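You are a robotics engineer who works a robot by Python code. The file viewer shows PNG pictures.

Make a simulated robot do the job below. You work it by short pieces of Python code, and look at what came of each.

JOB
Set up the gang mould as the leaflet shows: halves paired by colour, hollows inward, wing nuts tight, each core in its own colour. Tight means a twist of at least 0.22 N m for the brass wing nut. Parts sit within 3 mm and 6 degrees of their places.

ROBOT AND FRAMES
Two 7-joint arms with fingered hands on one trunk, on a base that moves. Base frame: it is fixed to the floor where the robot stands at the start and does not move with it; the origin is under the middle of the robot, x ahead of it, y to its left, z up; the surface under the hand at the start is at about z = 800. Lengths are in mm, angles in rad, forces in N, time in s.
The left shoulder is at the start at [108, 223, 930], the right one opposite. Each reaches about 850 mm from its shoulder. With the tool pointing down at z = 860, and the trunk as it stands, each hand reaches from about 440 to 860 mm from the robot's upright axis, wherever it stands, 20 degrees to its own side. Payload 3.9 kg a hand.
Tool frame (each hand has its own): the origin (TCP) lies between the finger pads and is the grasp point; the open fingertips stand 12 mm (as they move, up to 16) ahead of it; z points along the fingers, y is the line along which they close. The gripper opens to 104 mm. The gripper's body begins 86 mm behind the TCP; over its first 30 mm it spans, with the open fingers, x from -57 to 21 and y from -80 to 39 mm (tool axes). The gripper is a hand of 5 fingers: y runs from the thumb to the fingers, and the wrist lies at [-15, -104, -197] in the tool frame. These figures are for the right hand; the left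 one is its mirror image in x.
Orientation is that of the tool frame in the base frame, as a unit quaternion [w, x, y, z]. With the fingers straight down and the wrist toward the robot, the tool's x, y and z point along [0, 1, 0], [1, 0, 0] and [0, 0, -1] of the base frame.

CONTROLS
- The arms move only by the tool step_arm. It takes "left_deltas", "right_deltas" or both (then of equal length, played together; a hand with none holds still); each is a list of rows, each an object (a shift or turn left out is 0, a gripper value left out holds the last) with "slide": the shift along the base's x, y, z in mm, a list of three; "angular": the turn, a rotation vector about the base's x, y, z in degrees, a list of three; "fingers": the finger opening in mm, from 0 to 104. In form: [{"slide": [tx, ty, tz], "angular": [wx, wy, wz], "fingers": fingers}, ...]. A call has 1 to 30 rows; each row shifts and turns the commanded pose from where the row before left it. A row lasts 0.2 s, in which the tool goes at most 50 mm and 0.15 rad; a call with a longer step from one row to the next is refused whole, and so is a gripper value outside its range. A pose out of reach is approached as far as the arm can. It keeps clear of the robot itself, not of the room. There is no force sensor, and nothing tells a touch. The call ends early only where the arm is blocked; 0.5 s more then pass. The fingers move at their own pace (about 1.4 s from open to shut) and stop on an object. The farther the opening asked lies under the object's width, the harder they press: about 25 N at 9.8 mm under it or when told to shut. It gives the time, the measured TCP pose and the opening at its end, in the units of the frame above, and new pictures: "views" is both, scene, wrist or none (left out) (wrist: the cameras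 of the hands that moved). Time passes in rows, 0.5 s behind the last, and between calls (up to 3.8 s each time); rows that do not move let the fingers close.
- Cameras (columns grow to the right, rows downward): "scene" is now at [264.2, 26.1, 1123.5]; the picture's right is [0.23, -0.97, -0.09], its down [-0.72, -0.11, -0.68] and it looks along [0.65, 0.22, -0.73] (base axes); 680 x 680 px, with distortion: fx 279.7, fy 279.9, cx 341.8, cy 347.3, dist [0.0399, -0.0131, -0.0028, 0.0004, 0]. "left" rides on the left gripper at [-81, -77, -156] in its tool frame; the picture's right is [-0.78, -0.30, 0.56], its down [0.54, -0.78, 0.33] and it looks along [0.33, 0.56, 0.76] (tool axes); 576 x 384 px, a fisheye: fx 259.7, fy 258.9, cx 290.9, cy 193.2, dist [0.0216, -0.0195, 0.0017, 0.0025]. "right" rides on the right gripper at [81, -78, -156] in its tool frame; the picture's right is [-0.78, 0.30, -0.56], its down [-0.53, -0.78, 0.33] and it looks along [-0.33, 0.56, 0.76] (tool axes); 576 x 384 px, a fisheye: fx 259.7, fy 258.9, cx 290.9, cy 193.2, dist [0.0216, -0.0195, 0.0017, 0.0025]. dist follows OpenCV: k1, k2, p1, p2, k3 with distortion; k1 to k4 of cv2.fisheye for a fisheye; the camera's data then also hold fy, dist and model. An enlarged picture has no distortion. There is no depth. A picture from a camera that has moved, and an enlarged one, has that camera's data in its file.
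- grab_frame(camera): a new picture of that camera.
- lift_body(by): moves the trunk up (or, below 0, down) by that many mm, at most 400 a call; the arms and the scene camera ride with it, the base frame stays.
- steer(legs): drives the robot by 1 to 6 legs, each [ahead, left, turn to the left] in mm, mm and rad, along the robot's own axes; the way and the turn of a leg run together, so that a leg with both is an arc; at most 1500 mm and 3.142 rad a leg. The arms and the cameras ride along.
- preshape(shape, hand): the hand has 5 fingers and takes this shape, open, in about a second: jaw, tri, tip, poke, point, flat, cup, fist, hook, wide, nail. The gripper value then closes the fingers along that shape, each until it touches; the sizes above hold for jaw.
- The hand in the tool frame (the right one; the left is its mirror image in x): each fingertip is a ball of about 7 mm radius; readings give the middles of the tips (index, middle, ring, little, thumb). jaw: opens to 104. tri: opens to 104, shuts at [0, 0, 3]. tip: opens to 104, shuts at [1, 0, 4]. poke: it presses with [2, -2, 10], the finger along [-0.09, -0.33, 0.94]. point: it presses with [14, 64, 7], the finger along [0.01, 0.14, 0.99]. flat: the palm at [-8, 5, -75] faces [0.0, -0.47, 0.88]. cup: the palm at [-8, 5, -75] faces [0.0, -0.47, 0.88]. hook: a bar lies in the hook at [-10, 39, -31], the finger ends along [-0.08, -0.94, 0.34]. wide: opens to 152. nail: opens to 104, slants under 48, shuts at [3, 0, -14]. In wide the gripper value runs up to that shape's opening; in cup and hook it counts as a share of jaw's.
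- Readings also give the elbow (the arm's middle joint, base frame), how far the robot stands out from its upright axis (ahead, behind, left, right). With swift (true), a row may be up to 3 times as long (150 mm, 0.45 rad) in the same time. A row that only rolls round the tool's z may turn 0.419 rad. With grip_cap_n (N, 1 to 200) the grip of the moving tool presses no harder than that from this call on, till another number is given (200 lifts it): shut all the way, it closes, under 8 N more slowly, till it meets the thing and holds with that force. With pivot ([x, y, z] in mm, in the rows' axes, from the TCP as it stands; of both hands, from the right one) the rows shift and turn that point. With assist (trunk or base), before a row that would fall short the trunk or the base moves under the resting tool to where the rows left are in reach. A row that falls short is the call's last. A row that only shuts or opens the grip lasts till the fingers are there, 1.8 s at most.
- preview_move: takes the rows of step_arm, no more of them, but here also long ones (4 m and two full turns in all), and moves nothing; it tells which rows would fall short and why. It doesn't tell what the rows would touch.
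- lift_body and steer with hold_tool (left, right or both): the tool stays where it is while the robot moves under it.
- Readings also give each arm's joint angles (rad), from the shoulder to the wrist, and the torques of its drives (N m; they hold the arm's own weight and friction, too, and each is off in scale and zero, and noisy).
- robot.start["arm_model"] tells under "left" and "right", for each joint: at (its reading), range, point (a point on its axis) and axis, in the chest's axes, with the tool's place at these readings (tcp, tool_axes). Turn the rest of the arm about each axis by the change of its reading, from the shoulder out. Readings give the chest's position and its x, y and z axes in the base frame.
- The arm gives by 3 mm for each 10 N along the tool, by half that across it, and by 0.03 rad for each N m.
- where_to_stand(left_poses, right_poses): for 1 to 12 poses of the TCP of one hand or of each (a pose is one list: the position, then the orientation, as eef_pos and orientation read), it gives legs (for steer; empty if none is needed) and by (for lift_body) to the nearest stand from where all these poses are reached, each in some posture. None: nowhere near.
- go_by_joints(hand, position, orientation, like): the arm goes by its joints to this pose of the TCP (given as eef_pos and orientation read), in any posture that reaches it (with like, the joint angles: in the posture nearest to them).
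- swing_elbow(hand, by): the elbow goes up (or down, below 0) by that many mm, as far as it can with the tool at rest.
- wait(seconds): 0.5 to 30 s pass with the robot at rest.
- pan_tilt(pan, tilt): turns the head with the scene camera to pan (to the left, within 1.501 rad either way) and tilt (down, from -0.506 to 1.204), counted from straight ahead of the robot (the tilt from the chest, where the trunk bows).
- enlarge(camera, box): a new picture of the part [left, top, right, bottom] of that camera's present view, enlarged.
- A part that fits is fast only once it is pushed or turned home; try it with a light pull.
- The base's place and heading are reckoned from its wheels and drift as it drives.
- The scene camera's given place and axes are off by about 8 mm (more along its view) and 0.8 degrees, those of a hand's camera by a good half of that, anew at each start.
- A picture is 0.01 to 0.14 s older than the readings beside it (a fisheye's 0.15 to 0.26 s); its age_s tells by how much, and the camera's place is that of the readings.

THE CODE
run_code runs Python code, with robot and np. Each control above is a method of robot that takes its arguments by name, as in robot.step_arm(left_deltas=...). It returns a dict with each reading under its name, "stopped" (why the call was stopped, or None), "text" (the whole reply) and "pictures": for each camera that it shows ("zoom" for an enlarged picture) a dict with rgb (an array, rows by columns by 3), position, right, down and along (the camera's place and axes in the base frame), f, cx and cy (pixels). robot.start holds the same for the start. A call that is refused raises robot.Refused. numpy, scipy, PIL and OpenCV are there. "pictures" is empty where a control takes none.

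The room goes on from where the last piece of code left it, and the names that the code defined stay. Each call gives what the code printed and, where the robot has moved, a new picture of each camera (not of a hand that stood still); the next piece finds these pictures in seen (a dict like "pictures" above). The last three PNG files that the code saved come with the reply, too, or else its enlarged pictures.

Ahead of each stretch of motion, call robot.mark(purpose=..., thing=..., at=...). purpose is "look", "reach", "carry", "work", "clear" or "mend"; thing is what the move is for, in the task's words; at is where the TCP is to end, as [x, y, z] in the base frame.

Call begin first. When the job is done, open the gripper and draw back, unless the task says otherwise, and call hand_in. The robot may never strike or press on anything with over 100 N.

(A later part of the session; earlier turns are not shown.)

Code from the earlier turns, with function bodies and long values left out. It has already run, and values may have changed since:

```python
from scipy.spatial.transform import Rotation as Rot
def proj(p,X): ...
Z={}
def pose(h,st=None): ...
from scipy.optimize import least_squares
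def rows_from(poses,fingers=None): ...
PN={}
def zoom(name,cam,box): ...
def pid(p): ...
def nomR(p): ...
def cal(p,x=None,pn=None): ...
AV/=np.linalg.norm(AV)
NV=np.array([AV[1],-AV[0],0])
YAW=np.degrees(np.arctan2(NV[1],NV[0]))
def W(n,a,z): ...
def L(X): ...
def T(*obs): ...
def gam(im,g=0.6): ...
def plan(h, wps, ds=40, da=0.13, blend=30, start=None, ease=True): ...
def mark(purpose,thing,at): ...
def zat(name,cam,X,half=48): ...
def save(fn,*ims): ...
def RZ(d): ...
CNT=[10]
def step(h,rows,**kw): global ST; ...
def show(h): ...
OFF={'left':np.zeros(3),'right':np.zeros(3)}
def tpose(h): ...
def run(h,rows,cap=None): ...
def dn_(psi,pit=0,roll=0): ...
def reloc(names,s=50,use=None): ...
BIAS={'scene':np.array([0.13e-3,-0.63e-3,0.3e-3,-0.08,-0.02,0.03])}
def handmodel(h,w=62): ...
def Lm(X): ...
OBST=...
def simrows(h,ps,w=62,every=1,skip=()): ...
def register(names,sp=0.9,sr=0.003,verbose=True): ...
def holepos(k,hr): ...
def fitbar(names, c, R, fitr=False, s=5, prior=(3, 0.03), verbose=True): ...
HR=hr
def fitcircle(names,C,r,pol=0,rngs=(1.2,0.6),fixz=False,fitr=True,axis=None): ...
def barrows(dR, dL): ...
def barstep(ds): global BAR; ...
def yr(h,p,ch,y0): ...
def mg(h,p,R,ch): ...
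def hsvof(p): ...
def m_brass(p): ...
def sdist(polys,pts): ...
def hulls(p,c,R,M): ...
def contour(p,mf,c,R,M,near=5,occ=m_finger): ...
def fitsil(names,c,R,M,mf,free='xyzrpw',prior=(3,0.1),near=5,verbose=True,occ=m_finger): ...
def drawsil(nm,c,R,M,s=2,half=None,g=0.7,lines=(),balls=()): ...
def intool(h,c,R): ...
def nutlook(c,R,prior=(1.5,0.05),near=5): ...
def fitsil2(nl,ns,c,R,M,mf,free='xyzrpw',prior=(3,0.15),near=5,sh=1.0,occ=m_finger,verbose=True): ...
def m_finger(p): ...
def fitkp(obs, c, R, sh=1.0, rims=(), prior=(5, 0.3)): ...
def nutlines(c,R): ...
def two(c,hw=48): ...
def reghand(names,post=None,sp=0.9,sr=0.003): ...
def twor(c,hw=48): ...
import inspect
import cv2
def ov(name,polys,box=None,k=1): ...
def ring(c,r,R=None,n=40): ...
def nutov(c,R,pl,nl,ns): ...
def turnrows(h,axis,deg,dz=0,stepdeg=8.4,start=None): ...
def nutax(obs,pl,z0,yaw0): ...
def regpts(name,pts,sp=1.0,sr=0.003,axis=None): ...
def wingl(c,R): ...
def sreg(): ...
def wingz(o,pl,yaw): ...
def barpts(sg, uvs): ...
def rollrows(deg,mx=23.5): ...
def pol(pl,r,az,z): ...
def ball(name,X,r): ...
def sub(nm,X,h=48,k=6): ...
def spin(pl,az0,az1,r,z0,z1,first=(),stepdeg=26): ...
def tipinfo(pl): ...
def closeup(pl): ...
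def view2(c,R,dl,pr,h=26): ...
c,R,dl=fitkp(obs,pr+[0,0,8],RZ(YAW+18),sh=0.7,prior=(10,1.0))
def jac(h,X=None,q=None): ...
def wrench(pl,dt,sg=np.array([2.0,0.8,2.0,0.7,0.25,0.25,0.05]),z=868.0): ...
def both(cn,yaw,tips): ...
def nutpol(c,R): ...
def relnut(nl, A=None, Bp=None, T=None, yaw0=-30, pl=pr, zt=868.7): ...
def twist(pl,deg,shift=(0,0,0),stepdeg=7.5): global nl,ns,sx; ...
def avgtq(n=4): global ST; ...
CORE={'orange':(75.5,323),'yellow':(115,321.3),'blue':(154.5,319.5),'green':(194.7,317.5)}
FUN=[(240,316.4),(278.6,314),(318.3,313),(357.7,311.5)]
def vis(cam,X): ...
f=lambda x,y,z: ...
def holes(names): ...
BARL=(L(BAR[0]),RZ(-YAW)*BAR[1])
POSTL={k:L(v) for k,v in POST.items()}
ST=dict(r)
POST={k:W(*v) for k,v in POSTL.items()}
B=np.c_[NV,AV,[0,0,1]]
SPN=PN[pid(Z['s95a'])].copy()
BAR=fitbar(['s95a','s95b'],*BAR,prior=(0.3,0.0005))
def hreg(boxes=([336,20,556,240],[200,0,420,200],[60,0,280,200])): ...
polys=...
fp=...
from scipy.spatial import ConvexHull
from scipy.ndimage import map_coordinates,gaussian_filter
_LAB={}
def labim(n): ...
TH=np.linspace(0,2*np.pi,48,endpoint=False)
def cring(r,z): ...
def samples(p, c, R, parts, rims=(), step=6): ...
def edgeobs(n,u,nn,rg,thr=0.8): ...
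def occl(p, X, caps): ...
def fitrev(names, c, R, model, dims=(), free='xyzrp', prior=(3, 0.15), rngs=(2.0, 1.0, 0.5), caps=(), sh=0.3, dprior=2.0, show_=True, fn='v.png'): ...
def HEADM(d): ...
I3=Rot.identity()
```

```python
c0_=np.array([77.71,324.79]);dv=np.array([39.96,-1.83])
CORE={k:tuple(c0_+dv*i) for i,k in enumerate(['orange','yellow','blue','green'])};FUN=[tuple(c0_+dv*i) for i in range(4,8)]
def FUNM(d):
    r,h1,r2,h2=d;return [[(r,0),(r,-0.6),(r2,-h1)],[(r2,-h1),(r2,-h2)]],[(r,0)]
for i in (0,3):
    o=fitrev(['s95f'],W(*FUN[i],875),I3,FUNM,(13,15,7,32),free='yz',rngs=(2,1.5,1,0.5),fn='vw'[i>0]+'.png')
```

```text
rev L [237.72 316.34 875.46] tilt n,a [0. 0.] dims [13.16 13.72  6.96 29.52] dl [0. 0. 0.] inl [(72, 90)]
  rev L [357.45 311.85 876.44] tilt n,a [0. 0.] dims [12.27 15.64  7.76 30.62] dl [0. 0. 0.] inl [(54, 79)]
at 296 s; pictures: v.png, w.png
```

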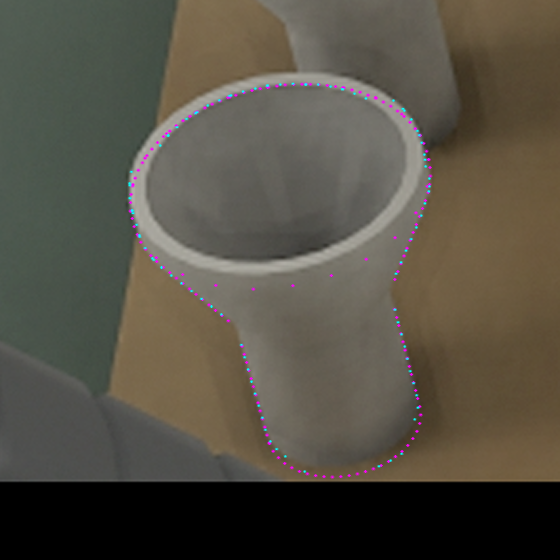

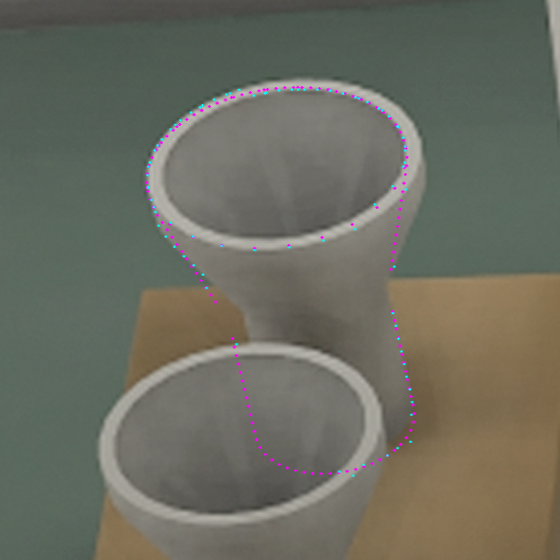

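```python
def FUNM(d):
    r,ri,h0,h1,r2,h2=d;return [[(r,0),(r,-h0),(r2,-h1)],[(r2,-h1),(r2,-h2)]],[(r,0),(ri,0)]
zat('s95g','scene',W(238,317,860),14)
o=fitrev(['s95g'],W(FUN[0][0],316.4,877),I3,FUNM,(13,11.7,1.5,15,7,30),free='yz',rngs=(0.6,0.5,0.4),fn='v.png',dprior=1.0)
for i in (1,2,3):
    fitrev(['s95f'],W(FUN[i][0],FUN[i][1]-1,877),I3,lambda d:([[(13,0),(13,-1.5),(9,-10)]],[(13,0),(11.7,0)]),(),free='yz',rngs=(0.7,0.5,0.4),fn='w.png')
save('x.png',gam(Z['s95g']['rgb'],0.6))
```

```text
rev L [237.56 316.34 877.36] tilt n,a [0. 0.] dims [12.9  11.44  2.95 14.98  6.96 29.82] dl [0. 0. 0.] inl [(150, 150)]
  rev L [277.52 314.59 876.96] tilt n,a [0. 0.] dims [] dl [0. 0. 0.] inl [(79, 89)]
  rev L [317.47 312.82 876.84] tilt n,a [0. 0.] dims [] dl [0. 0. 0.] inl [(79, 87)]
  rev L [357.42 311.07 876.72] tilt n,a [0. 0.] dims [] dl [0. 0. 0.] inl [(75, 89)]
at 298 s; pictures: v.png, w.png, x.png
```

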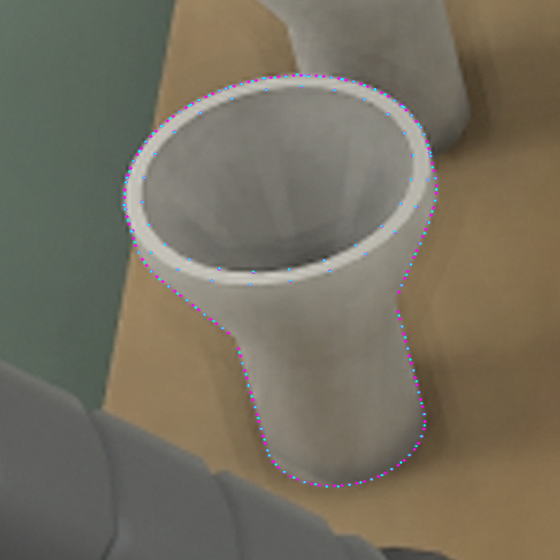

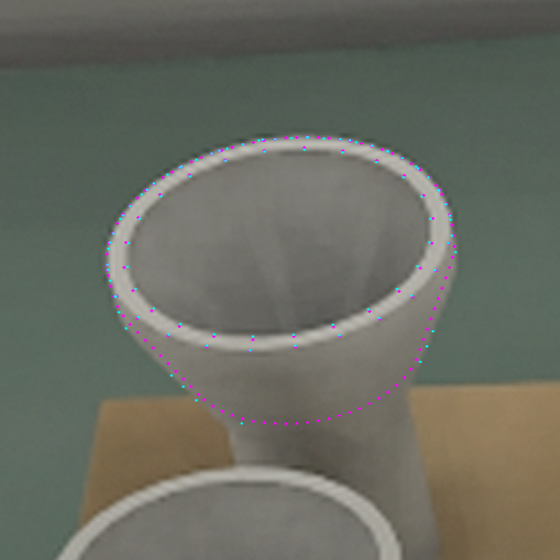

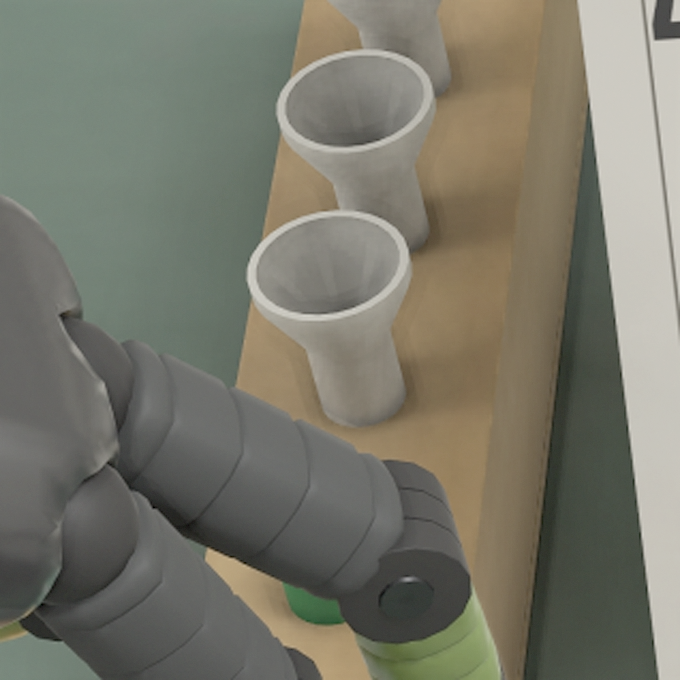

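```python
def camR(p):return Rot.from_matrix(np.c_[p['right'],p['down'],p['along']])
# mount from the data sheet
Rm_=Rot.from_matrix(np.linalg.svd(np.array([[-0.78,-0.30,0.56],[0.54,-0.78,0.33],[0.33,0.56,0.76]]).T)[0]@np.linalg.svd(np.array([[-0.78,-0.30,0.56],[0.54,-0.78,0.33],[0.33,0.56,0.76]]).T)[2])
def toolof(name):
    p=Z[name];Rt=nomR(p)*Rm_.inv();return p['position']-Rt.apply([-81,-77,-156]),Rt
print(L(toolof('l95r')[0]),L(pose('left')[0]),(toolof('l95r')[1]*pose('left')[1].inv()).as_rotvec(degrees=True))
def sxo(t,c):
    u=np.clip(proj(cal(f's{t}'),c)[0],100,580).astype(int)-96;return lambda x,y:(f's{t}',u[0]+(x-576+.5)/3-.5,u[1]+(y+.5)/3-.5)
s78=sxo(78,np.array([432.9,-232.21,874.2]));p78,R78=toolof('l78')
for nm,a,b in [('mid DIP',(183,316),(766,157)),('mid PIP',(127,128),(1020,127)),('idx DIP',(281,58),(1095,335))]:
    X,e=T(('l78',)+a,s78(*b));print(nm,R78.inv().apply(X-p78).round(1),e)
zat('s95h','scene',pose('left')[0]+[0,0,40],70)
S=handmodel('left',97);p,Rt=tpose('left')
save('v.png',ov('s95h',[(ball('s95h',p+Rt.apply(s[:3]),s[3]),(255,0,0)) for s in S]))
```

```text
[ 55.17 338.82 929.64] [ 55.55 337.3  930.9 ] [-0.17  0.26  0.34]
mid DIP [  3.4   6.3 -30.8] [0.5, 0.5]
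mid PIP [  5.3  35.  -30.4] [0.5, 0.5]
idx DIP [-10.1  43.9 -12.6] [0.2, 0.2]
at 301 s; pictures: v.png
```

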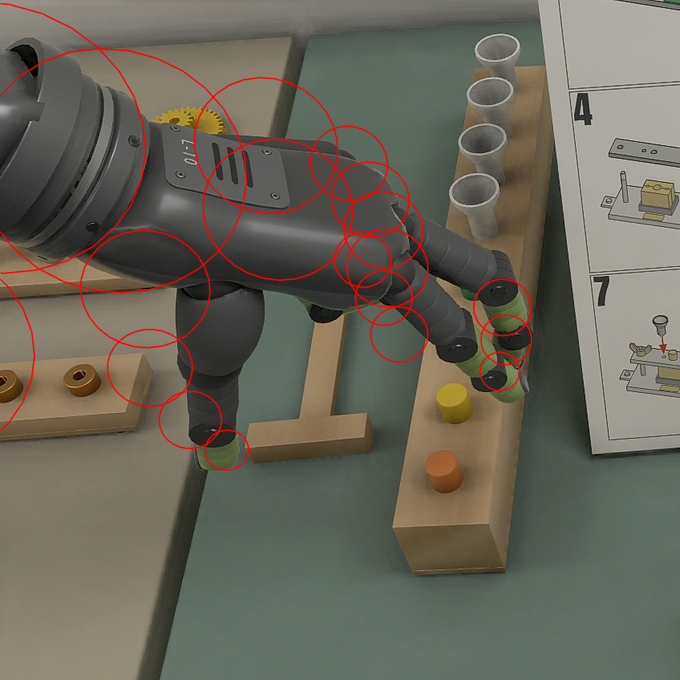

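```python
def fcaps():
    p,Rt=tpose('left');t=np.array(ST['left_fingertips']);out=[];f=lambda v:p+Rt.apply(v)
    w=ST['left_width']
    for k in (0,1):
        a=t[k];b=a+[0,8.5,-16];c_=a+[0,16,-43];out+=[(f(a),f(b),9.0),(f(b),f(c_),11.5)]
    a=t[4];b=a+[0,-9,-17];c_=a+[2,-16,-52];out+=[(f(a),f(b),9.5),(f(b),f(c_),13.5),(f(c_),f([5,-45,-95]),21)]
    return out
def look(c,hw=40,sh=20,boxes=([336,20,556,240],[200,0,420,200],[60,0,280,200],[300,200,500,384],[100,200,300,384])):
    CNT[0]+=1;t=CNT[0];zat(f'l{t}','left',c,hw);zat(f's{t}','scene',c,sh)
    names=[]
    for i,b in enumerate(boxes):zoom(f'l{t}_x{i}','left',b);names.append(f'l{t}_x{i}')
    reghand(names+[f'l{t}'])
    zat(f's{t}_x','scene',W(120,0,880),100);zat(f's{t}_y','scene',W(0,0,830),75);PN[pid(Z[f's{t}'])]=SPN;register([f's{t}_x',f's{t}_y',f's{t}'])
    print('  tcp',L(tpose('left')[0]).round(2),'OFF',(OFF['left']@B).round(1))
    return [f'l{t}',f's{t}']
HD=lambda d:HEADM((7.45,14.0))
CY=np.array([0.2,1.4,1.0])   # head's top centre in the tool at the grasp
Rg=dn_(-70);top=W(*CORE['orange'],857);pT=top-Rg.apply(CY)
p,Rt=tpose('left')
ps=plan('left',[(pT+[0,0,42],Rg),(pT+[0,0,4],Rg)],start=(p,Rt),blend=15,ds=22)
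rows=rows_from(ps);rows[0]['fingers']=30.0
print([L(x[0]).round() for x in ps])
mark('reach','orange core',pT);run('left',rows+[{'slide':[0,0,0]}],cap=10)
nm=look(top);c,R,dd,dl=fitrev(nm,top,I3,HD,free='xyz',caps=fcaps(),prior=(1,0.1))
p,Rt=tpose('left');print('in tool',Rt.inv().apply(c+dl-p),ST['left_fingertips'])
save('w.png',gam(Z[nm[0]]['rgb'],0.7),gam(Z[nm[1]]['rgb'],0.7))
```

```text
[array([ 55., 338., 931.]), array([ 61., 335., 923.]), array([ 71., 329., 908.]), array([ 77., 326., 889.]), array([ 77., 326., 870.]), array([ 77., 326., 862.])]
left t 303.6 L [ 77.85 327.05 861.8 ] read-cmd [ 0.55  1.39 -0.2 ] [-0.22  0.18 -0.03] w 30.9 [-8.5, 22.8, 4.0] [0.1, -20.8, 3.4] q [ 1.72  1.43 -2.03  2.08  1.57 -0.62 -0.26] chest [93.6, 204.5, 1159.7] 
  reghand pts 33 holes 10 [ 1.37 -1.14  0.04  1.5  -0.01 -0.04] med 0.07
Traceback (most recent call last):
  File "code201", line 24, in <module>
    nm=look(top);c,R,dd,dl=fitrev(nm,top,I3,HD,free='xyz',caps=fcaps(),prior=(1,0.1))
  File "code201", line 13, in look
    zat(f's{t}_x','scene',W(120,0,880),100);zat(f's{t}_y','scene',W(0,0,830),75);PN[pid(Z[f's{t}'])]=SPN;register([f's{t}_x',f's{t}_y',f's{t}'])
                                                                                                         ~~~~~~~~^^^^^^^^^^^^^^^^^^^^^^^^^^^^^^^
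  File "code76", line 21, in register
    c_=W(0,POCK[k],ZP+5.95);e=edgeobs(cal(n,pn=x*sc),c_,RZ(YAW),[40.8,56.95,11.9],'dark',rg_)
                              ~~~~~~~^^^^^^^^^^^^^^^^^^^^^^^^^^^^^^^^^^^^^^^^^^^^^^^^^^^^^^^^
TypeError: edgeobs() takes from 4 to 5 positional arguments but 6 were given
at 304 s; pictures: scene, left, 1325_zoom.png, 1327_zoom.png, 1329_zoom.png
```

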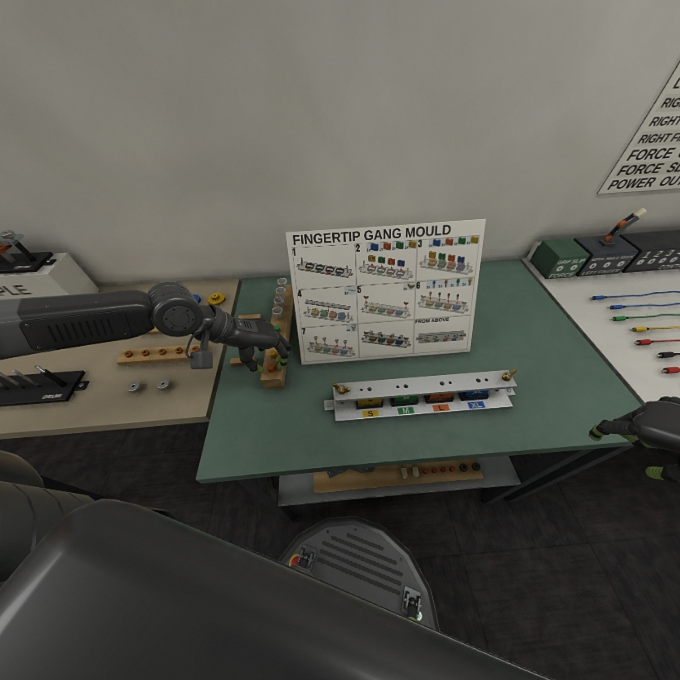

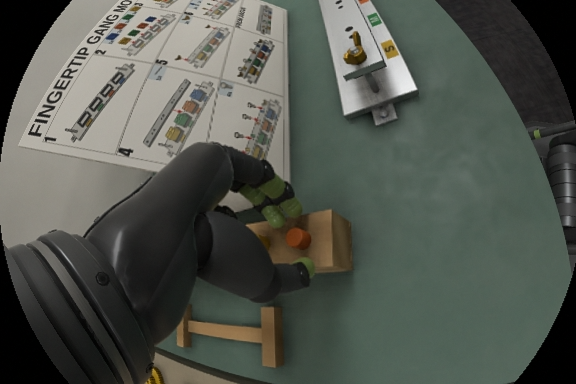

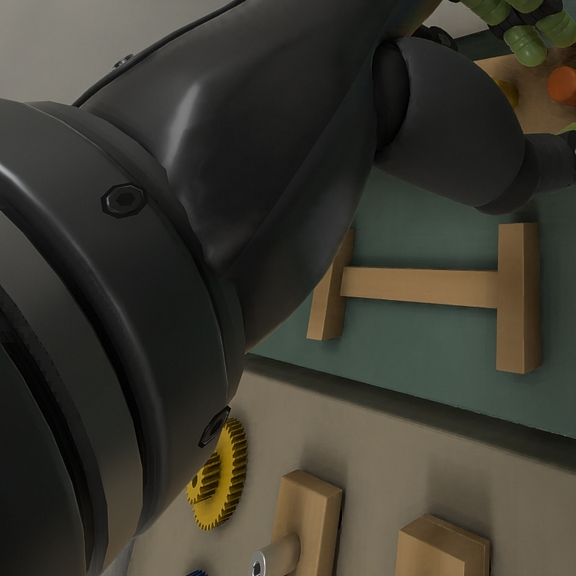

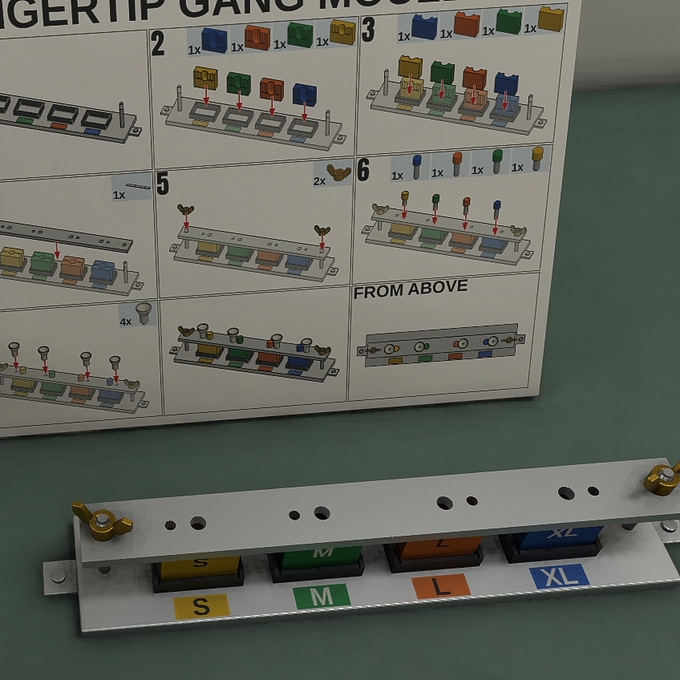

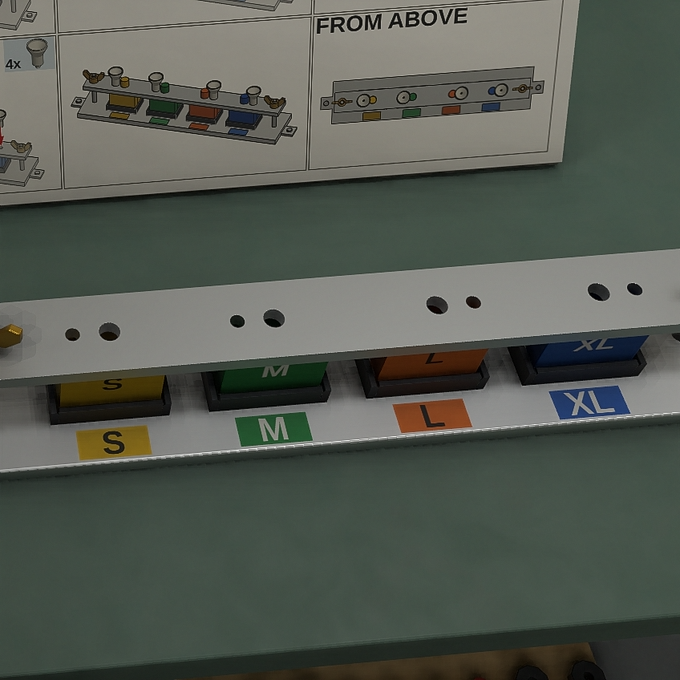

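```python
import linecache,ast
revedge=edgeobs
src=inspect.getsource(fitrev).replace('edgeobs(','revedge(')
def olddef(name):
    out=[]
    for k in sorted([k for k in linecache.cache if str(k).startswith('code')],key=lambda k:int(k[4:]) if k[4:].isdigit() else 0):
        try:
            s=''.join(linecache.cache[k][2]);t=ast.parse(s)
        except Exception:continue
        for n in t.body:
            if isinstance(n,ast.FunctionDef) and n.name==name:out.append((k,ast.get_source_segment(s,n)))
    return out
for nm_ in ('edgeobs','samples','occl','look','cring','labim','ring','ball','sub','spin','pol','both','holes','jac','twist','sreg','hreg','fcaps','closeup','view2'):print(nm_,[k for k,s in olddef(nm_)])
o=olddef('edgeobs');exec(o[-2][1]);exec(src);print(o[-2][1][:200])
```

```text
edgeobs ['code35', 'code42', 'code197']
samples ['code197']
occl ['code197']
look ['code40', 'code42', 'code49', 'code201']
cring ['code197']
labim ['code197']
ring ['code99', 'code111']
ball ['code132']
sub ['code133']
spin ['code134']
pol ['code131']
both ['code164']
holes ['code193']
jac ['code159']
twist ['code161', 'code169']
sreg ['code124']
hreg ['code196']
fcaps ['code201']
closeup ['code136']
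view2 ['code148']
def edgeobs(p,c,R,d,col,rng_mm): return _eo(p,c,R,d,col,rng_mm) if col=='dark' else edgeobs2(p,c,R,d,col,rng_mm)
at 304 s; pictures: none, as the robot has not moved
```

```python
nm=look(top);c,R,dd,dl=fitrev(nm,top,I3,HD,free='xyz',caps=fcaps(),prior=(1,0.1))
p,Rt=tpose('left');print('in tool',Rt.inv().apply(c+dl-p),ST['left_fingertips'])
zat('sh','scene',p+[0,0,25],40)
save('w.png',gam(Z[nm[0]]['rgb'],0.7),gam(Z['sh']['rgb'],0.7))
```

```text
reghand pts 33 holes 10 [ 1.38 -1.21  0.    1.53 -0.01 -0.05] med 0.08
  reg scene pts 45 edges 102 corr [-0.07 -0.46  0.43 -0.14 -0.01 -0.14] med 0.08
  tcp [ 76.7  326.82 861.17] OFF [-0.8  1.2 -0.8]
  rev L [ 77.64 324.63 857.07] tilt n,a [0. 0.] dims [] dl [0.31 0.15 0.33] inl [(88, 88), (70, 70)]
in tool [0.47 2.28 3.78] [[-8.5, 22.8, 4.0], [9.3, 23.1, 4.0], [24.5, -7.3, -56.6], [36.9, -8.9, -61.4], [0.1, -20.8, 3.4]]
at 304 s; pictures: v.png, w.png
```

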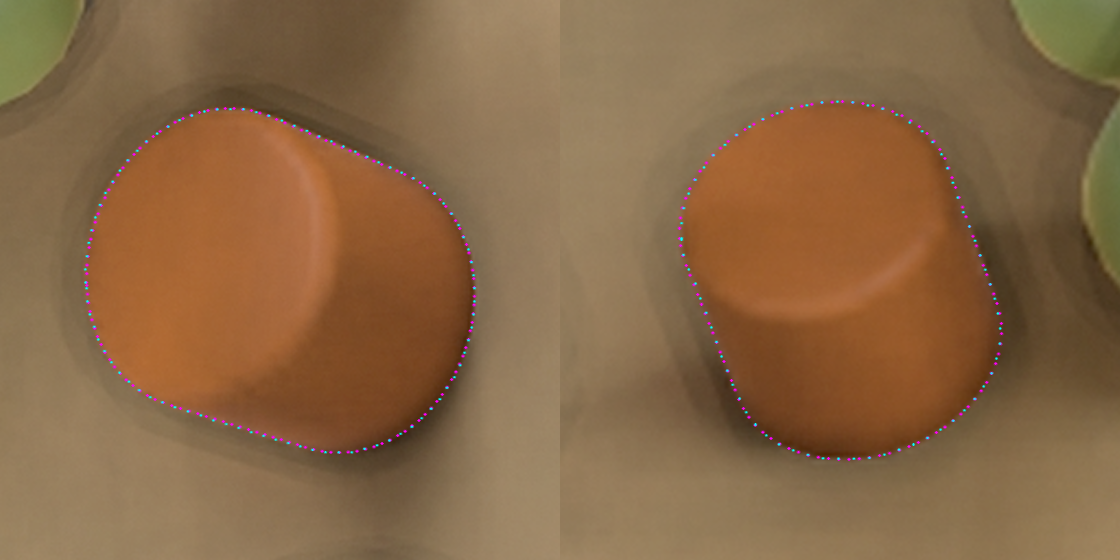

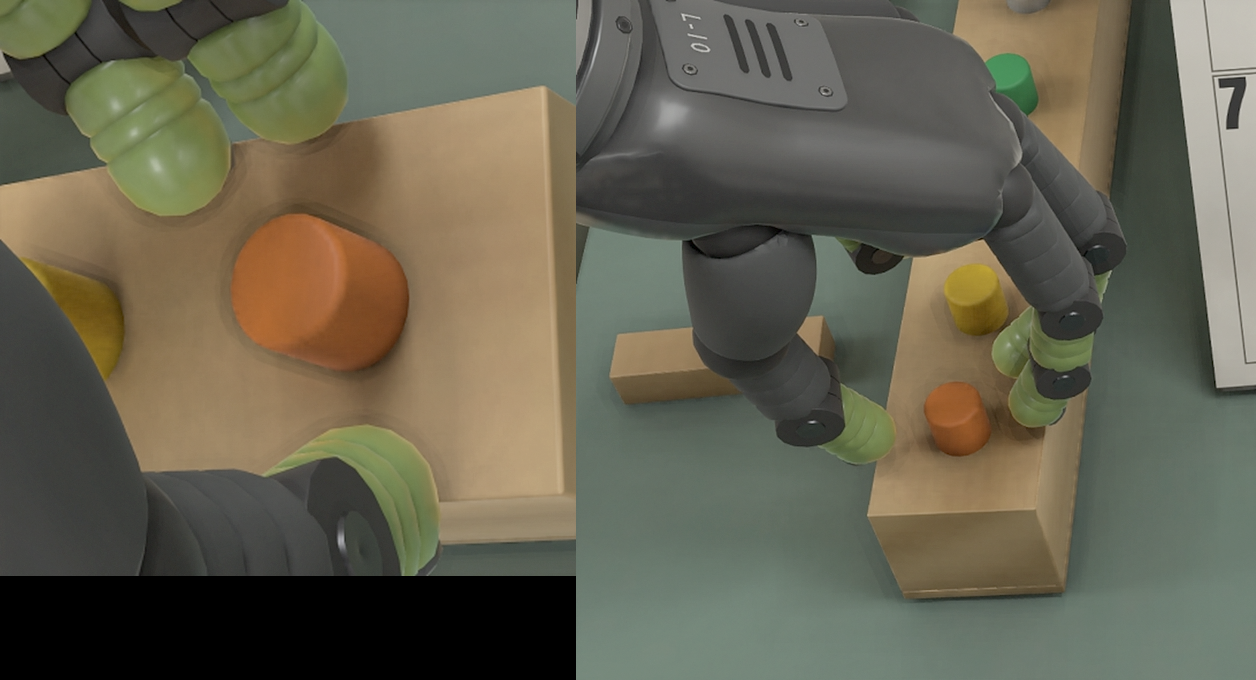

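```python
print(ST['time_s'],L(pose('left')[0]),ST['left_width'])
CY=np.array([0.3,1.9,-0.5])
def togrip(o,target,cap,w=0.0):
    p,Rt=tpose('left');d=Rt.apply(np.array(o)-target)
    step('left',[{'slide':[float(x) for x in d*[1,1,0.6]]},{'slide':[0,0,float(d[2]*0.4)]},{'fingers':w}],grip_cap_n=cap);show('left')
togrip([0.47,2.28,3.78],CY,10)
nm=look(top);c,R,dd,dl=fitrev(nm,top,I3,HD,caps=fcaps(),prior=(1.5,0.1))
p,Rt=tpose('left');print('in tool',Rt.inv().apply(c+dl-p),ST['left_fingertips'])
zat('sh','scene',p+[0,0,10],25)
save('w.png',gam(Z[nm[0]]['rgb'],0.7),gam(Z['sh']['rgb'],0.7))
```

```text
303.6 [ 77.85 327.05 861.8 ] 30.9
left t 306.1 L [ 78.17 326.29 857.3 ] read-cmd [ 0.52  0.95 -0.42] [-0.22  0.18 -0.03] w 7.5 [-8.8, 10.3, 4.0] [-0.5, -12.6, 2.9] q [ 1.71  1.43 -2.03  2.08  1.56 -0.61 -0.26] chest [93.5, 204.2, 1159.7] 
  reghand pts 33 holes 10 [ 1.8  -0.99  1.39  1.5   0.19  0.16] med 0.07
  reg scene pts 45 edges 101 corr [-0.01 -0.42  0.39 -0.13 -0.02 -0.13] med 0.1
  tcp [ 77.19 326.08 856.48] OFF [-0.6  0.8 -1.2]
  rev L [ 77.3  325.66 856.68] tilt n,a [0.4 0.1] dims [] dl [ 0.14 -0.04  0.09] inl [(16, 16), (19, 19)]
in tool [ 0.1   0.49 -0.28] [[-8.8, 10.3, 4.0], [8.7, 8.2, 3.4], [24.8, -6.6, -60.0], [35.7, -6.7, -66.3], [-0.5, -12.6, 2.9]]
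at 306 s; pictures: scene, left, v.png, w.png
```

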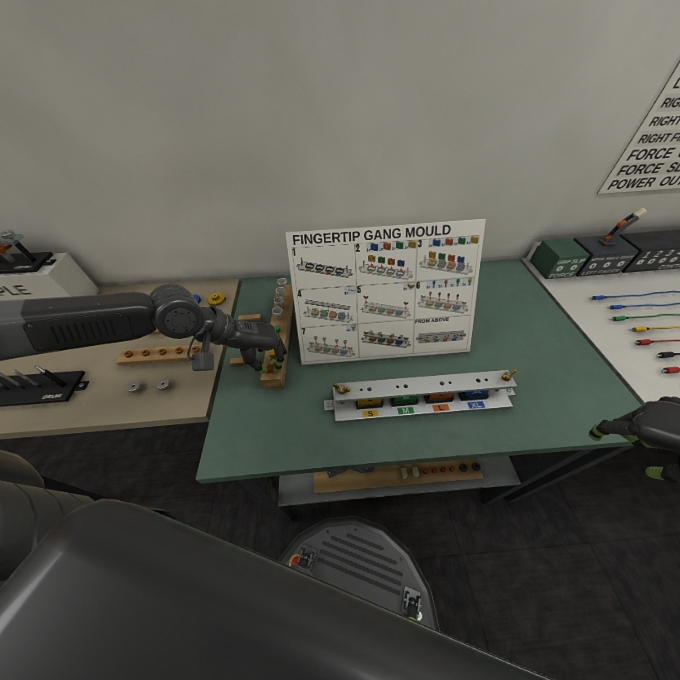

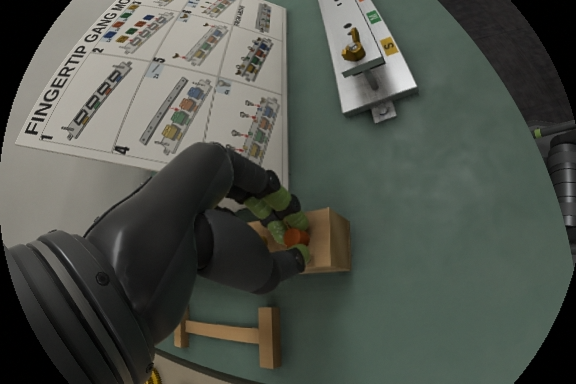

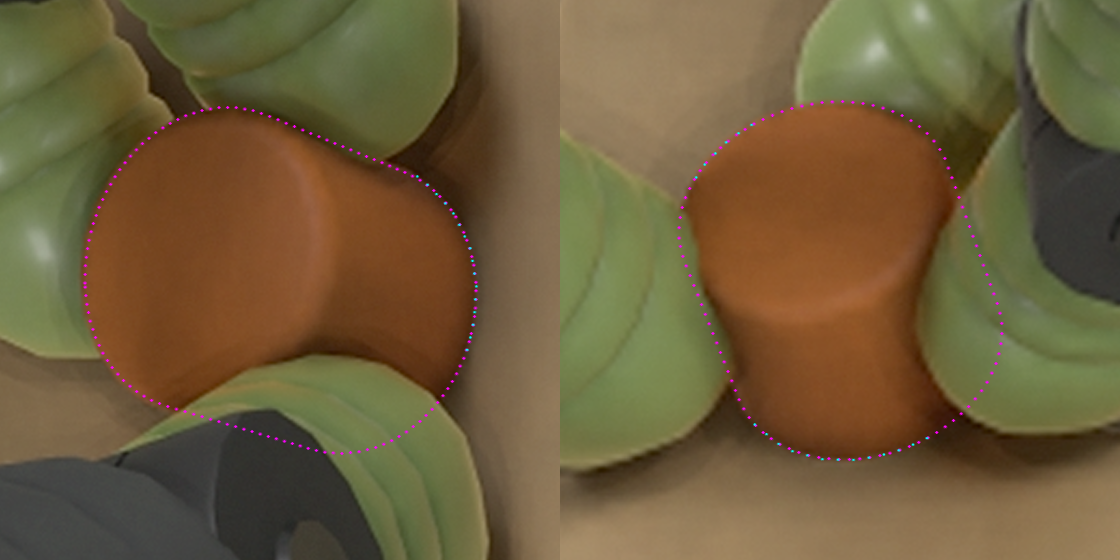

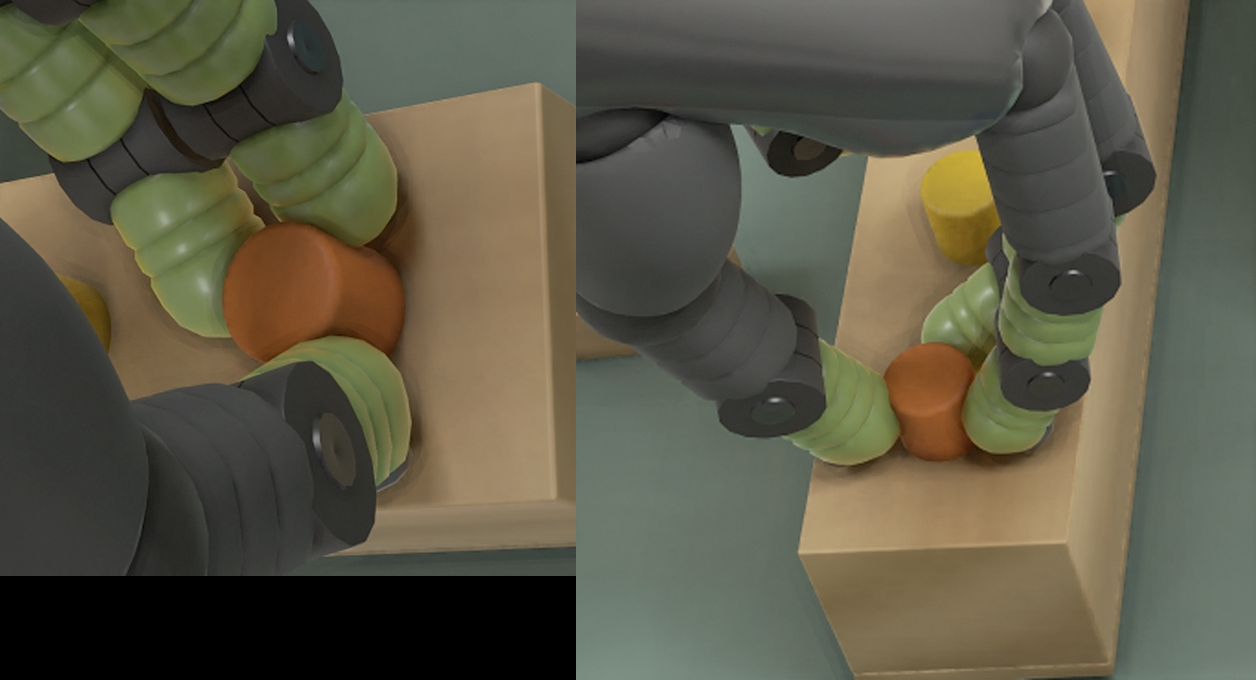

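```python
def hole(k):return BAR[0]+BAR[1].apply([0,holepos(k,HR),0])
cam=L(Z['sh']['position'])
for k in range(1,9):
    d=L(hole(k))-cam;print(k,L(hole(k)).round(1),'view az',np.degrees(np.arctan2(d[1],d[0])).round())
OBST['nutL']=([-19,153,850],[19,191,878]);OBST['nutR']=([-19,-191,850],[19,-153,878]);OBST.pop('postL',None);OBST.pop('postR',None)
OBST['fun']=([224,298,840],[372,331,877])
def carrypath(k,psi,zh,lift=50,vias=((50,225,926),),zc=924):
    p,Rt=tpose('left');RT=dn_(psi);H=hole(k);pT=np.array([H[0],H[1],zh])-RT.apply([0.1,0.6,0])
    psi0=np.degrees(np.arctan2(Rt.apply([0,1,0])@AV,Rt.apply([0,1,0])@NV))
    P=[p+[0,0,lift]]+[W(*v) for v in vias]+[np.array([pT[0],pT[1],max(zc,zh+8)])]
    s=np.r_[0,np.cumsum(np.linalg.norm(np.diff(P,axis=0),axis=1))];s=s/s[-1]
    wps=[(P[0],Rt)]+[(x,dn_(psi0+(psi-psi0)*t)) for x,t in zip(P[1:],s[1:])]+[(pT,RT)]
    ps=plan('left',wps,start=(p+[0,0,12],Rt),blend=12,ds=40)
    return [(p,Rt),(p+[0,0,4],Rt)]+ps
ps=carrypath(5,-115,918,lift=58)
print(len(ps),robot.preview_move(left_deltas=rows_from(ps))['text'][:80]);simrows('left',ps,w=10,skip=('rack','cores'))
```

```text
1 [ -0.3 130.8 858.2] view az -11.0
2 [ -0.3 113.8 858.2] view az -14.0
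3 [ -0.3  54.8 858.2] view az -25.0
4 [ -0.3  37.8 858.2] view az -27.0
5 [ -0.3 -38.2 858.2] view az -38.0
6 [ -0.3 -55.3 858.2] view az -40.0
7 [  -0.2 -114.2  858.2] view az -46.0
8 [  -0.2 -131.3  858.2] view az -48.0
15 every row is in reach
left fingertips at the last pose, as now bent (base frame)
[ 77. 326. 856.] q [ 1.71  1.42 -2.03  2.07  1.56 -0.6  -0.26] m 0.44 {'table': 45, 'leaf': 57, 'fun': 90}
[ 77. 326. 860.] q [ 1.71  1.43 -2.03  2.08  1.57 -0.61 -0.26] m 0.43 {'table': 49, 'leaf': 58, 'fun': 91}
[ 77. 326. 868.] q [ 1.73  1.43 -2.01  2.09  1.58 -0.64 -0.26] m 0.43 {'table': 57, 'leaf': 61, 'fun': 93}
[ 77. 326. 888.] q [ 1.77  1.45 -1.99  2.1   1.61 -0.69 -0.26] m 0.41 {'leaf': 68, 'table': 76, 'fun': 99}
[ 73. 311. 916.] q [ 1.82  1.43 -1.95  2.13  1.65 -0.77 -0.23] m 0.38 {'leaf': 70, 'table': 105, 'fun': 117}
[ 63. 274. 920.] q [ 1.82  1.32 -1.94  2.14  1.64 -0.76 -0.19] m 0.38 {'leaf': 67, 'nutL': 86, 'bar': 98}
[ 53. 237. 925.] q [ 1.82  1.2  -1.93  2.13  1.64 -0.74 -0.16] m 0.38 {'nutL': 58, 'bar': 74, 'leaf': 78}
[ 45. 199. 926.] q [ 1.81  1.08 -1.92  2.1   1.65 -0.73 -0.15] m 0.42 {'nutL': 44, 'bar': 61, 'moulds': 83}
[ 38. 161. 926.] q [ 1.79  0.95 -1.9   2.04  1.68 -0.72 -0.17] m 0.47 {'nutL': 41, 'bar': 58, 'moulds': 68}
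[ 31. 123. 926.] q [ 1.77  0.82 -1.87  1.98  1.72 -0.72 -0.21] m 0.54 {'nutL': 42, 'bar': 57, 'moulds': 65}
[ 23.  85. 926.] q [ 1.75  0.7  -1.85  1.89  1.77 -0.73 -0.27] m 0.62 {'bar': 56, 'moulds': 64, 'nutL': 64}
[ 16.  47. 926.] q [ 1.72  0.58 -1.81  1.79  1.82 -0.75 -0.34] m 0.72 {'bar': 56, 'moulds': 64, 'nutL': 96}
[  9.   9. 926.] q [ 1.69  0.46 -1.78  1.67  1.88 -0.79 -0.44] m 0.79 {'bar': 56, 'moulds': 64, 'table': 114}
[  2. -29. 926.] q [ 1.66  0.33 -1.74  1.54  1.94 -0.84 -0.54] m 0.73 {'bar': 56, 'moulds': 64, 'nutR': 111}
[ -0. -38. 918.] q [ 1.64  0.3  -1.74  1.5   1.94 -0.84 -0.57] m 0.7 {'bar': 48, 'moulds': 56, 'nutR': 99}
at 306 s; pictures: scene
```

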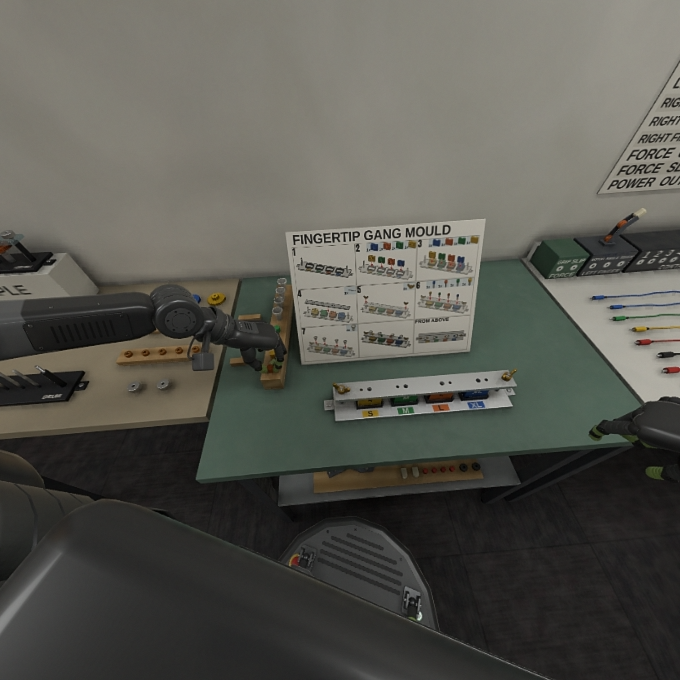

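```python
def carrypath(k,psi,zh,lifts=(4,14,31,48),vias=((50,225,926),),zc=924,inh=(0.1,0.6,0)):
    p,Rt=tpose('left');RT=dn_(psi);H=hole(k);pT=np.array([H[0],H[1],zh])-RT.apply(inh)
    psi0=np.degrees(np.arctan2(Rt.apply([0,1,0])@AV,Rt.apply([0,1,0])@NV));p1=p+[0,0,lifts[-1]]
    P=[p1]+[W(*v) for v in vias]+[np.array([pT[0],pT[1],max(zc,zh+10)])]
    s=np.r_[0,np.cumsum(np.linalg.norm(np.diff(P,axis=0),axis=1))];s=s/s[-1]
    wps=[(x,dn_(psi0+(psi-psi0)*t)) for x,t in zip(P[1:],s[1:])]+[(pT,RT)]
    return [(p,Rt)]+[(p+[0,0,z],Rt) for z in lifts[:-1]]+plan('left',wps,start=(p1,Rt),blend=14,ds=42)
ps=carrypath(5,-115,917,vias=((70,290,922),(42,190,926)))
print([L(x[0]).round() for x in ps])
mark('carry','orange core',hole(5)+[0,0,13.5]);run('left',rows_from(ps)+[{'slide':[0,0,0]}])
cc=hole(5)+[0,0,35];nm=look(cc,56,26)
save('w.png',gam(Z[nm[0]]['rgb'],0.7),gam(Z[nm[1]]['rgb'],0.7))
```

```text
[array([ 77., 326., 856.]), array([ 77., 326., 860.]), array([ 77., 326., 870.]), array([ 77., 326., 887.]), array([ 77., 326., 904.]), array([ 74., 309., 913.]), array([ 65., 273., 923.]), array([ 55., 236., 924.]), array([ 44., 198., 926.]), array([ 37., 160., 926.]), array([ 29., 122., 926.]), array([ 22.,  84., 926.]), array([ 15.,  46., 927.]), array([  8.,   8., 927.]), array([  1., -30., 927.]), array([ -0., -38., 917.])]
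left t 310.4 L [  2.59 -35.75 916.1 ] read-cmd [ 2.46  2.36 -2.13] [-0.06  0.14  0.3 ] w 6.8 [-9.8, 8.6, 3.5] [1.5, -12.3, 1.6] q [ 1.66  0.31 -1.75  1.52  1.94 -0.82 -0.56] chest [93.8, 201.7, 1158.0] 
  reghand pts 3 holes 6 [ 1.67 -1.42 -0.53  0.72 -0.76  0.18] med 0.07
  reg scene pts 23 edges 104 corr [-0.05 -0.42  0.53 -0.11 -0.01 -0.08] med 0.11
  tcp [  1.46 -36.14 916.01] OFF [ 0.9  2.3 -2.2]
at 310 s; pictures: scene, left, w.png
```

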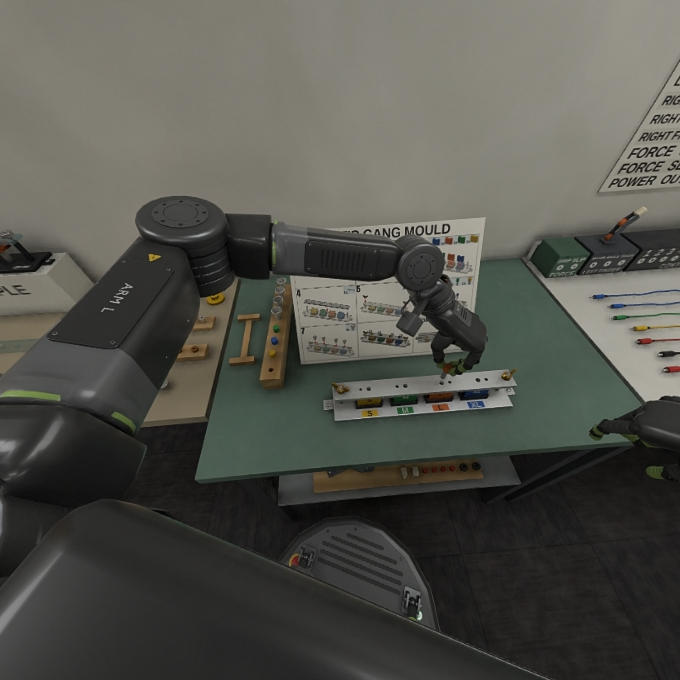

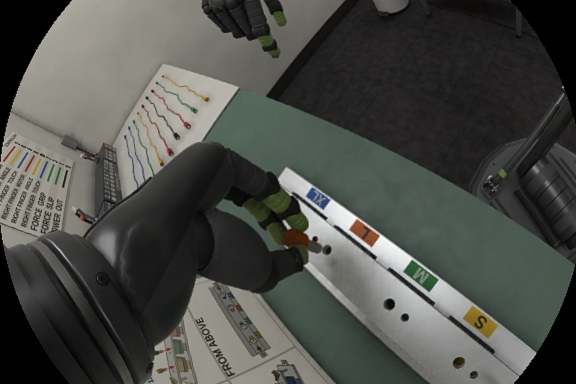

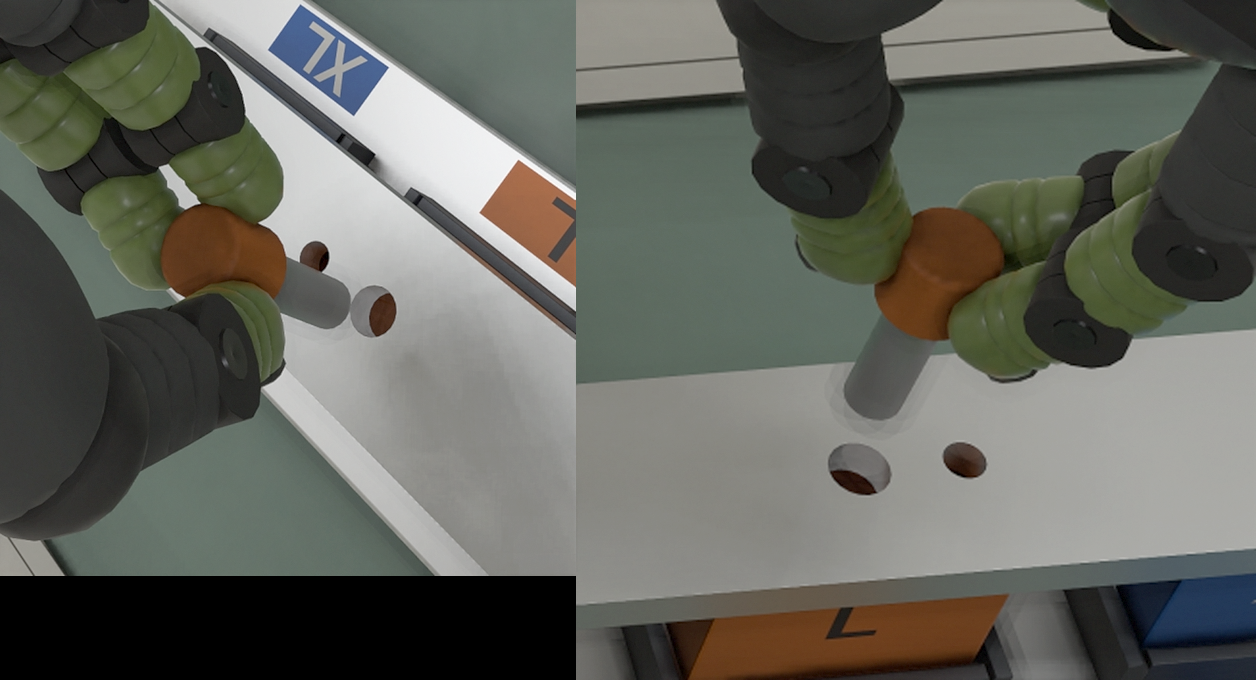

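```python
def COREM(d):
    rp,Lp=d;return [[(6.95,0),(7.45,-0.5),(7.45,-13.7),(7.15,-14)],[(rp,-14),(rp,-14-Lp+2.0),(rp-1.2,-14-Lp)]],[]
p,Rt=tpose('left');c0=p+Rt.apply([0.1,0.6,-0.3])
for L0 in (26,30,34):
    c,R,dd,dl=fitrev(nm,c0,I3,COREM,(4.5,L0),caps=fcaps(),prior=(2,0.15),rngs=(3,2,1,0.5),dprior=4,fn=f'v{L0}.png')
    print('tip',L(c-R.apply([0,0,14+dd[1]])),'hole',L(hole(5)))
```

```text
rev L [ -0.35 -37.06 918.76] tilt n,a [-1.3 -1.9] dims [ 4.48 28.33] dl [-0.24 -0.2   0.03] inl [(33, 33), (47, 47)]
tip [  0.58 -35.63 876.47] hole [ -0.26 -38.23 858.2 ]
  rev L [ -0.53 -36.91 918.99] tilt n,a [-1.6 -1.6] dims [ 4.47 28.7 ] dl [-0.26 -0.22  0.05] inl [(34, 34), (47, 47)]
tip [  0.66 -35.69 876.32] hole [ -0.26 -38.23 858.2 ]
  rev L [ -0.48 -36.96 918.95] tilt n,a [-1.4 -1.8] dims [ 4.46 35.99] dl [-0.24 -0.05 -0.03] inl [(27, 29), (40, 43)]
tip [  0.76 -35.39 869.  ] hole [ -0.26 -38.23 858.2 ]
at 310 s; pictures: v26.png, v30.png, v34.png
```

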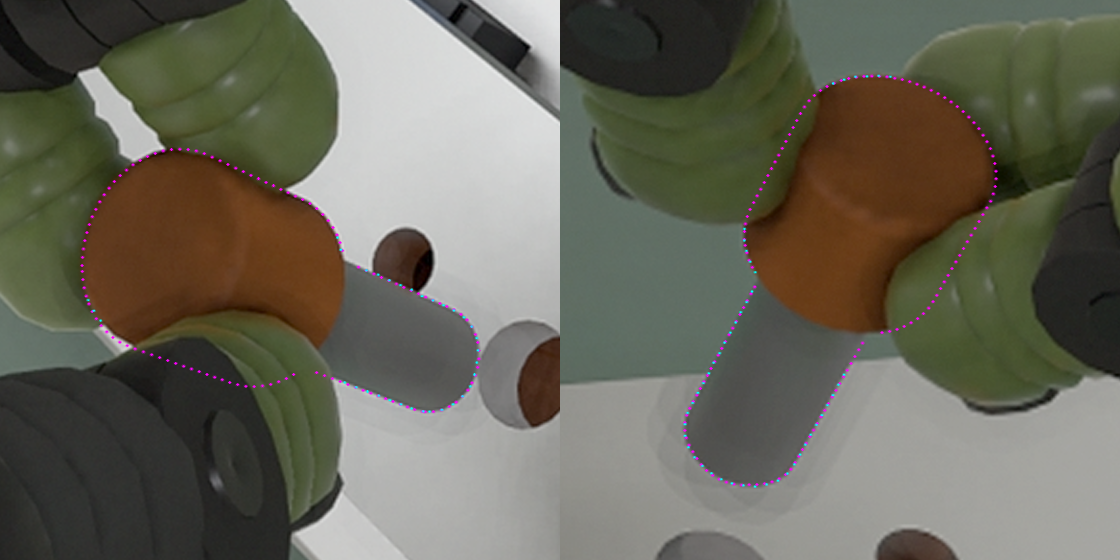

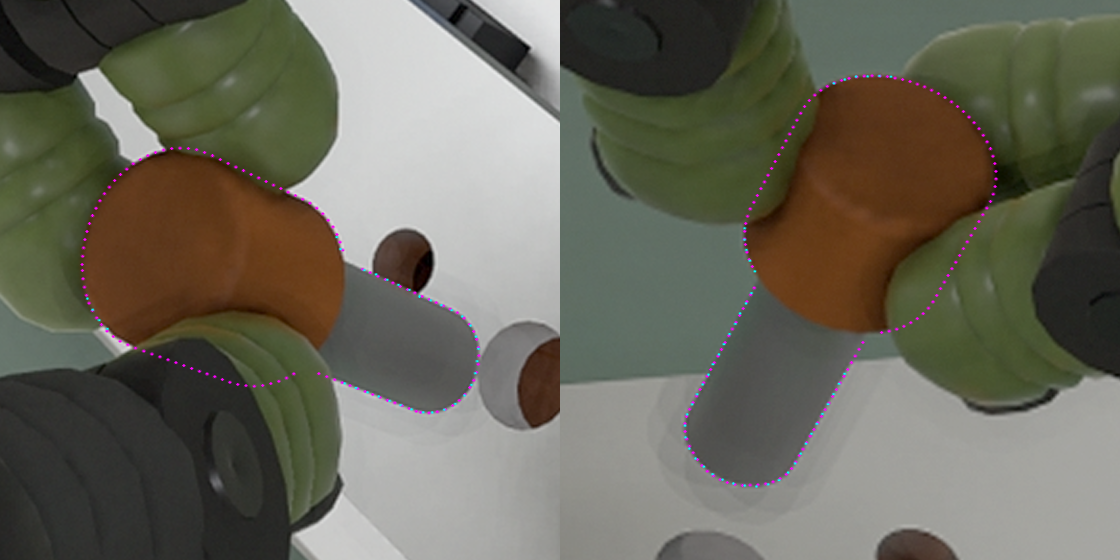

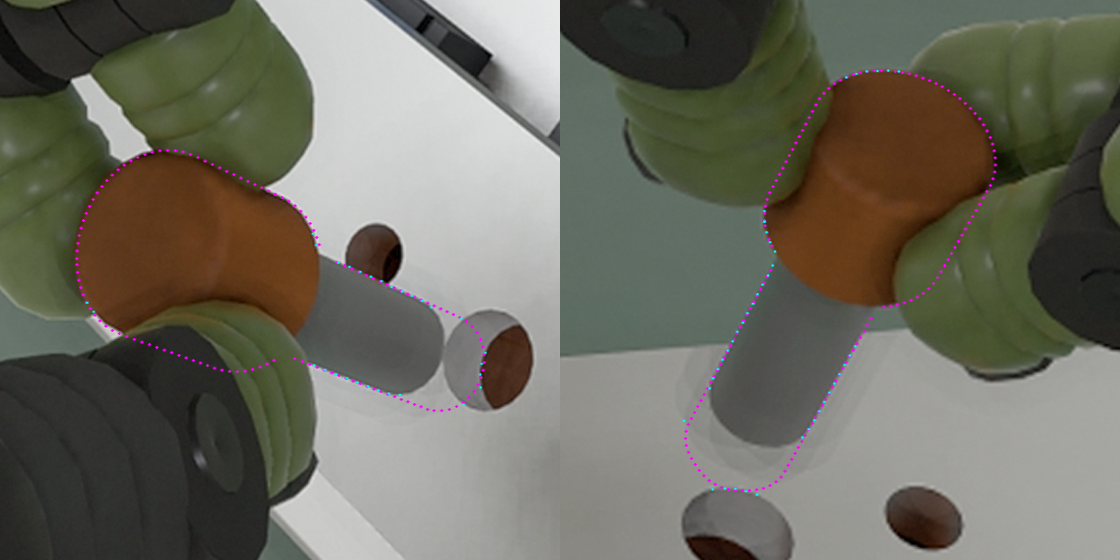

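```python
c,R,dd,dl=fitrev(nm,c0,I3,COREM,(4.47,28.5),caps=fcaps(),prior=(2,0.15),rngs=(2,1,0.5),dprior=1,show_=False)
print('in tool',Rt.inv().apply(c+dl-p))
tips=[p+Rt.apply(ST['left_fingertips'][k]) for k in (0,1,4)]
H=hole(5)
save('v.png',*[ov(n,[(ball(n,x,7),(255,0,0)) for x in tips]+[(ring(H,4.82),(0,255,255)),(ring(hole(6),3.32),(0,255,255))]) for n in nm])
```

```text
rev L [ -0.5  -36.94 918.94] tilt n,a [-1.5 -1.7] dims [ 4.47 28.63] dl [-0.26 -0.22  0.05] inl [(34, 34), (47, 47)]
in tool [-1.55  1.86 -2.98]
at 310 s; pictures: v.png
```

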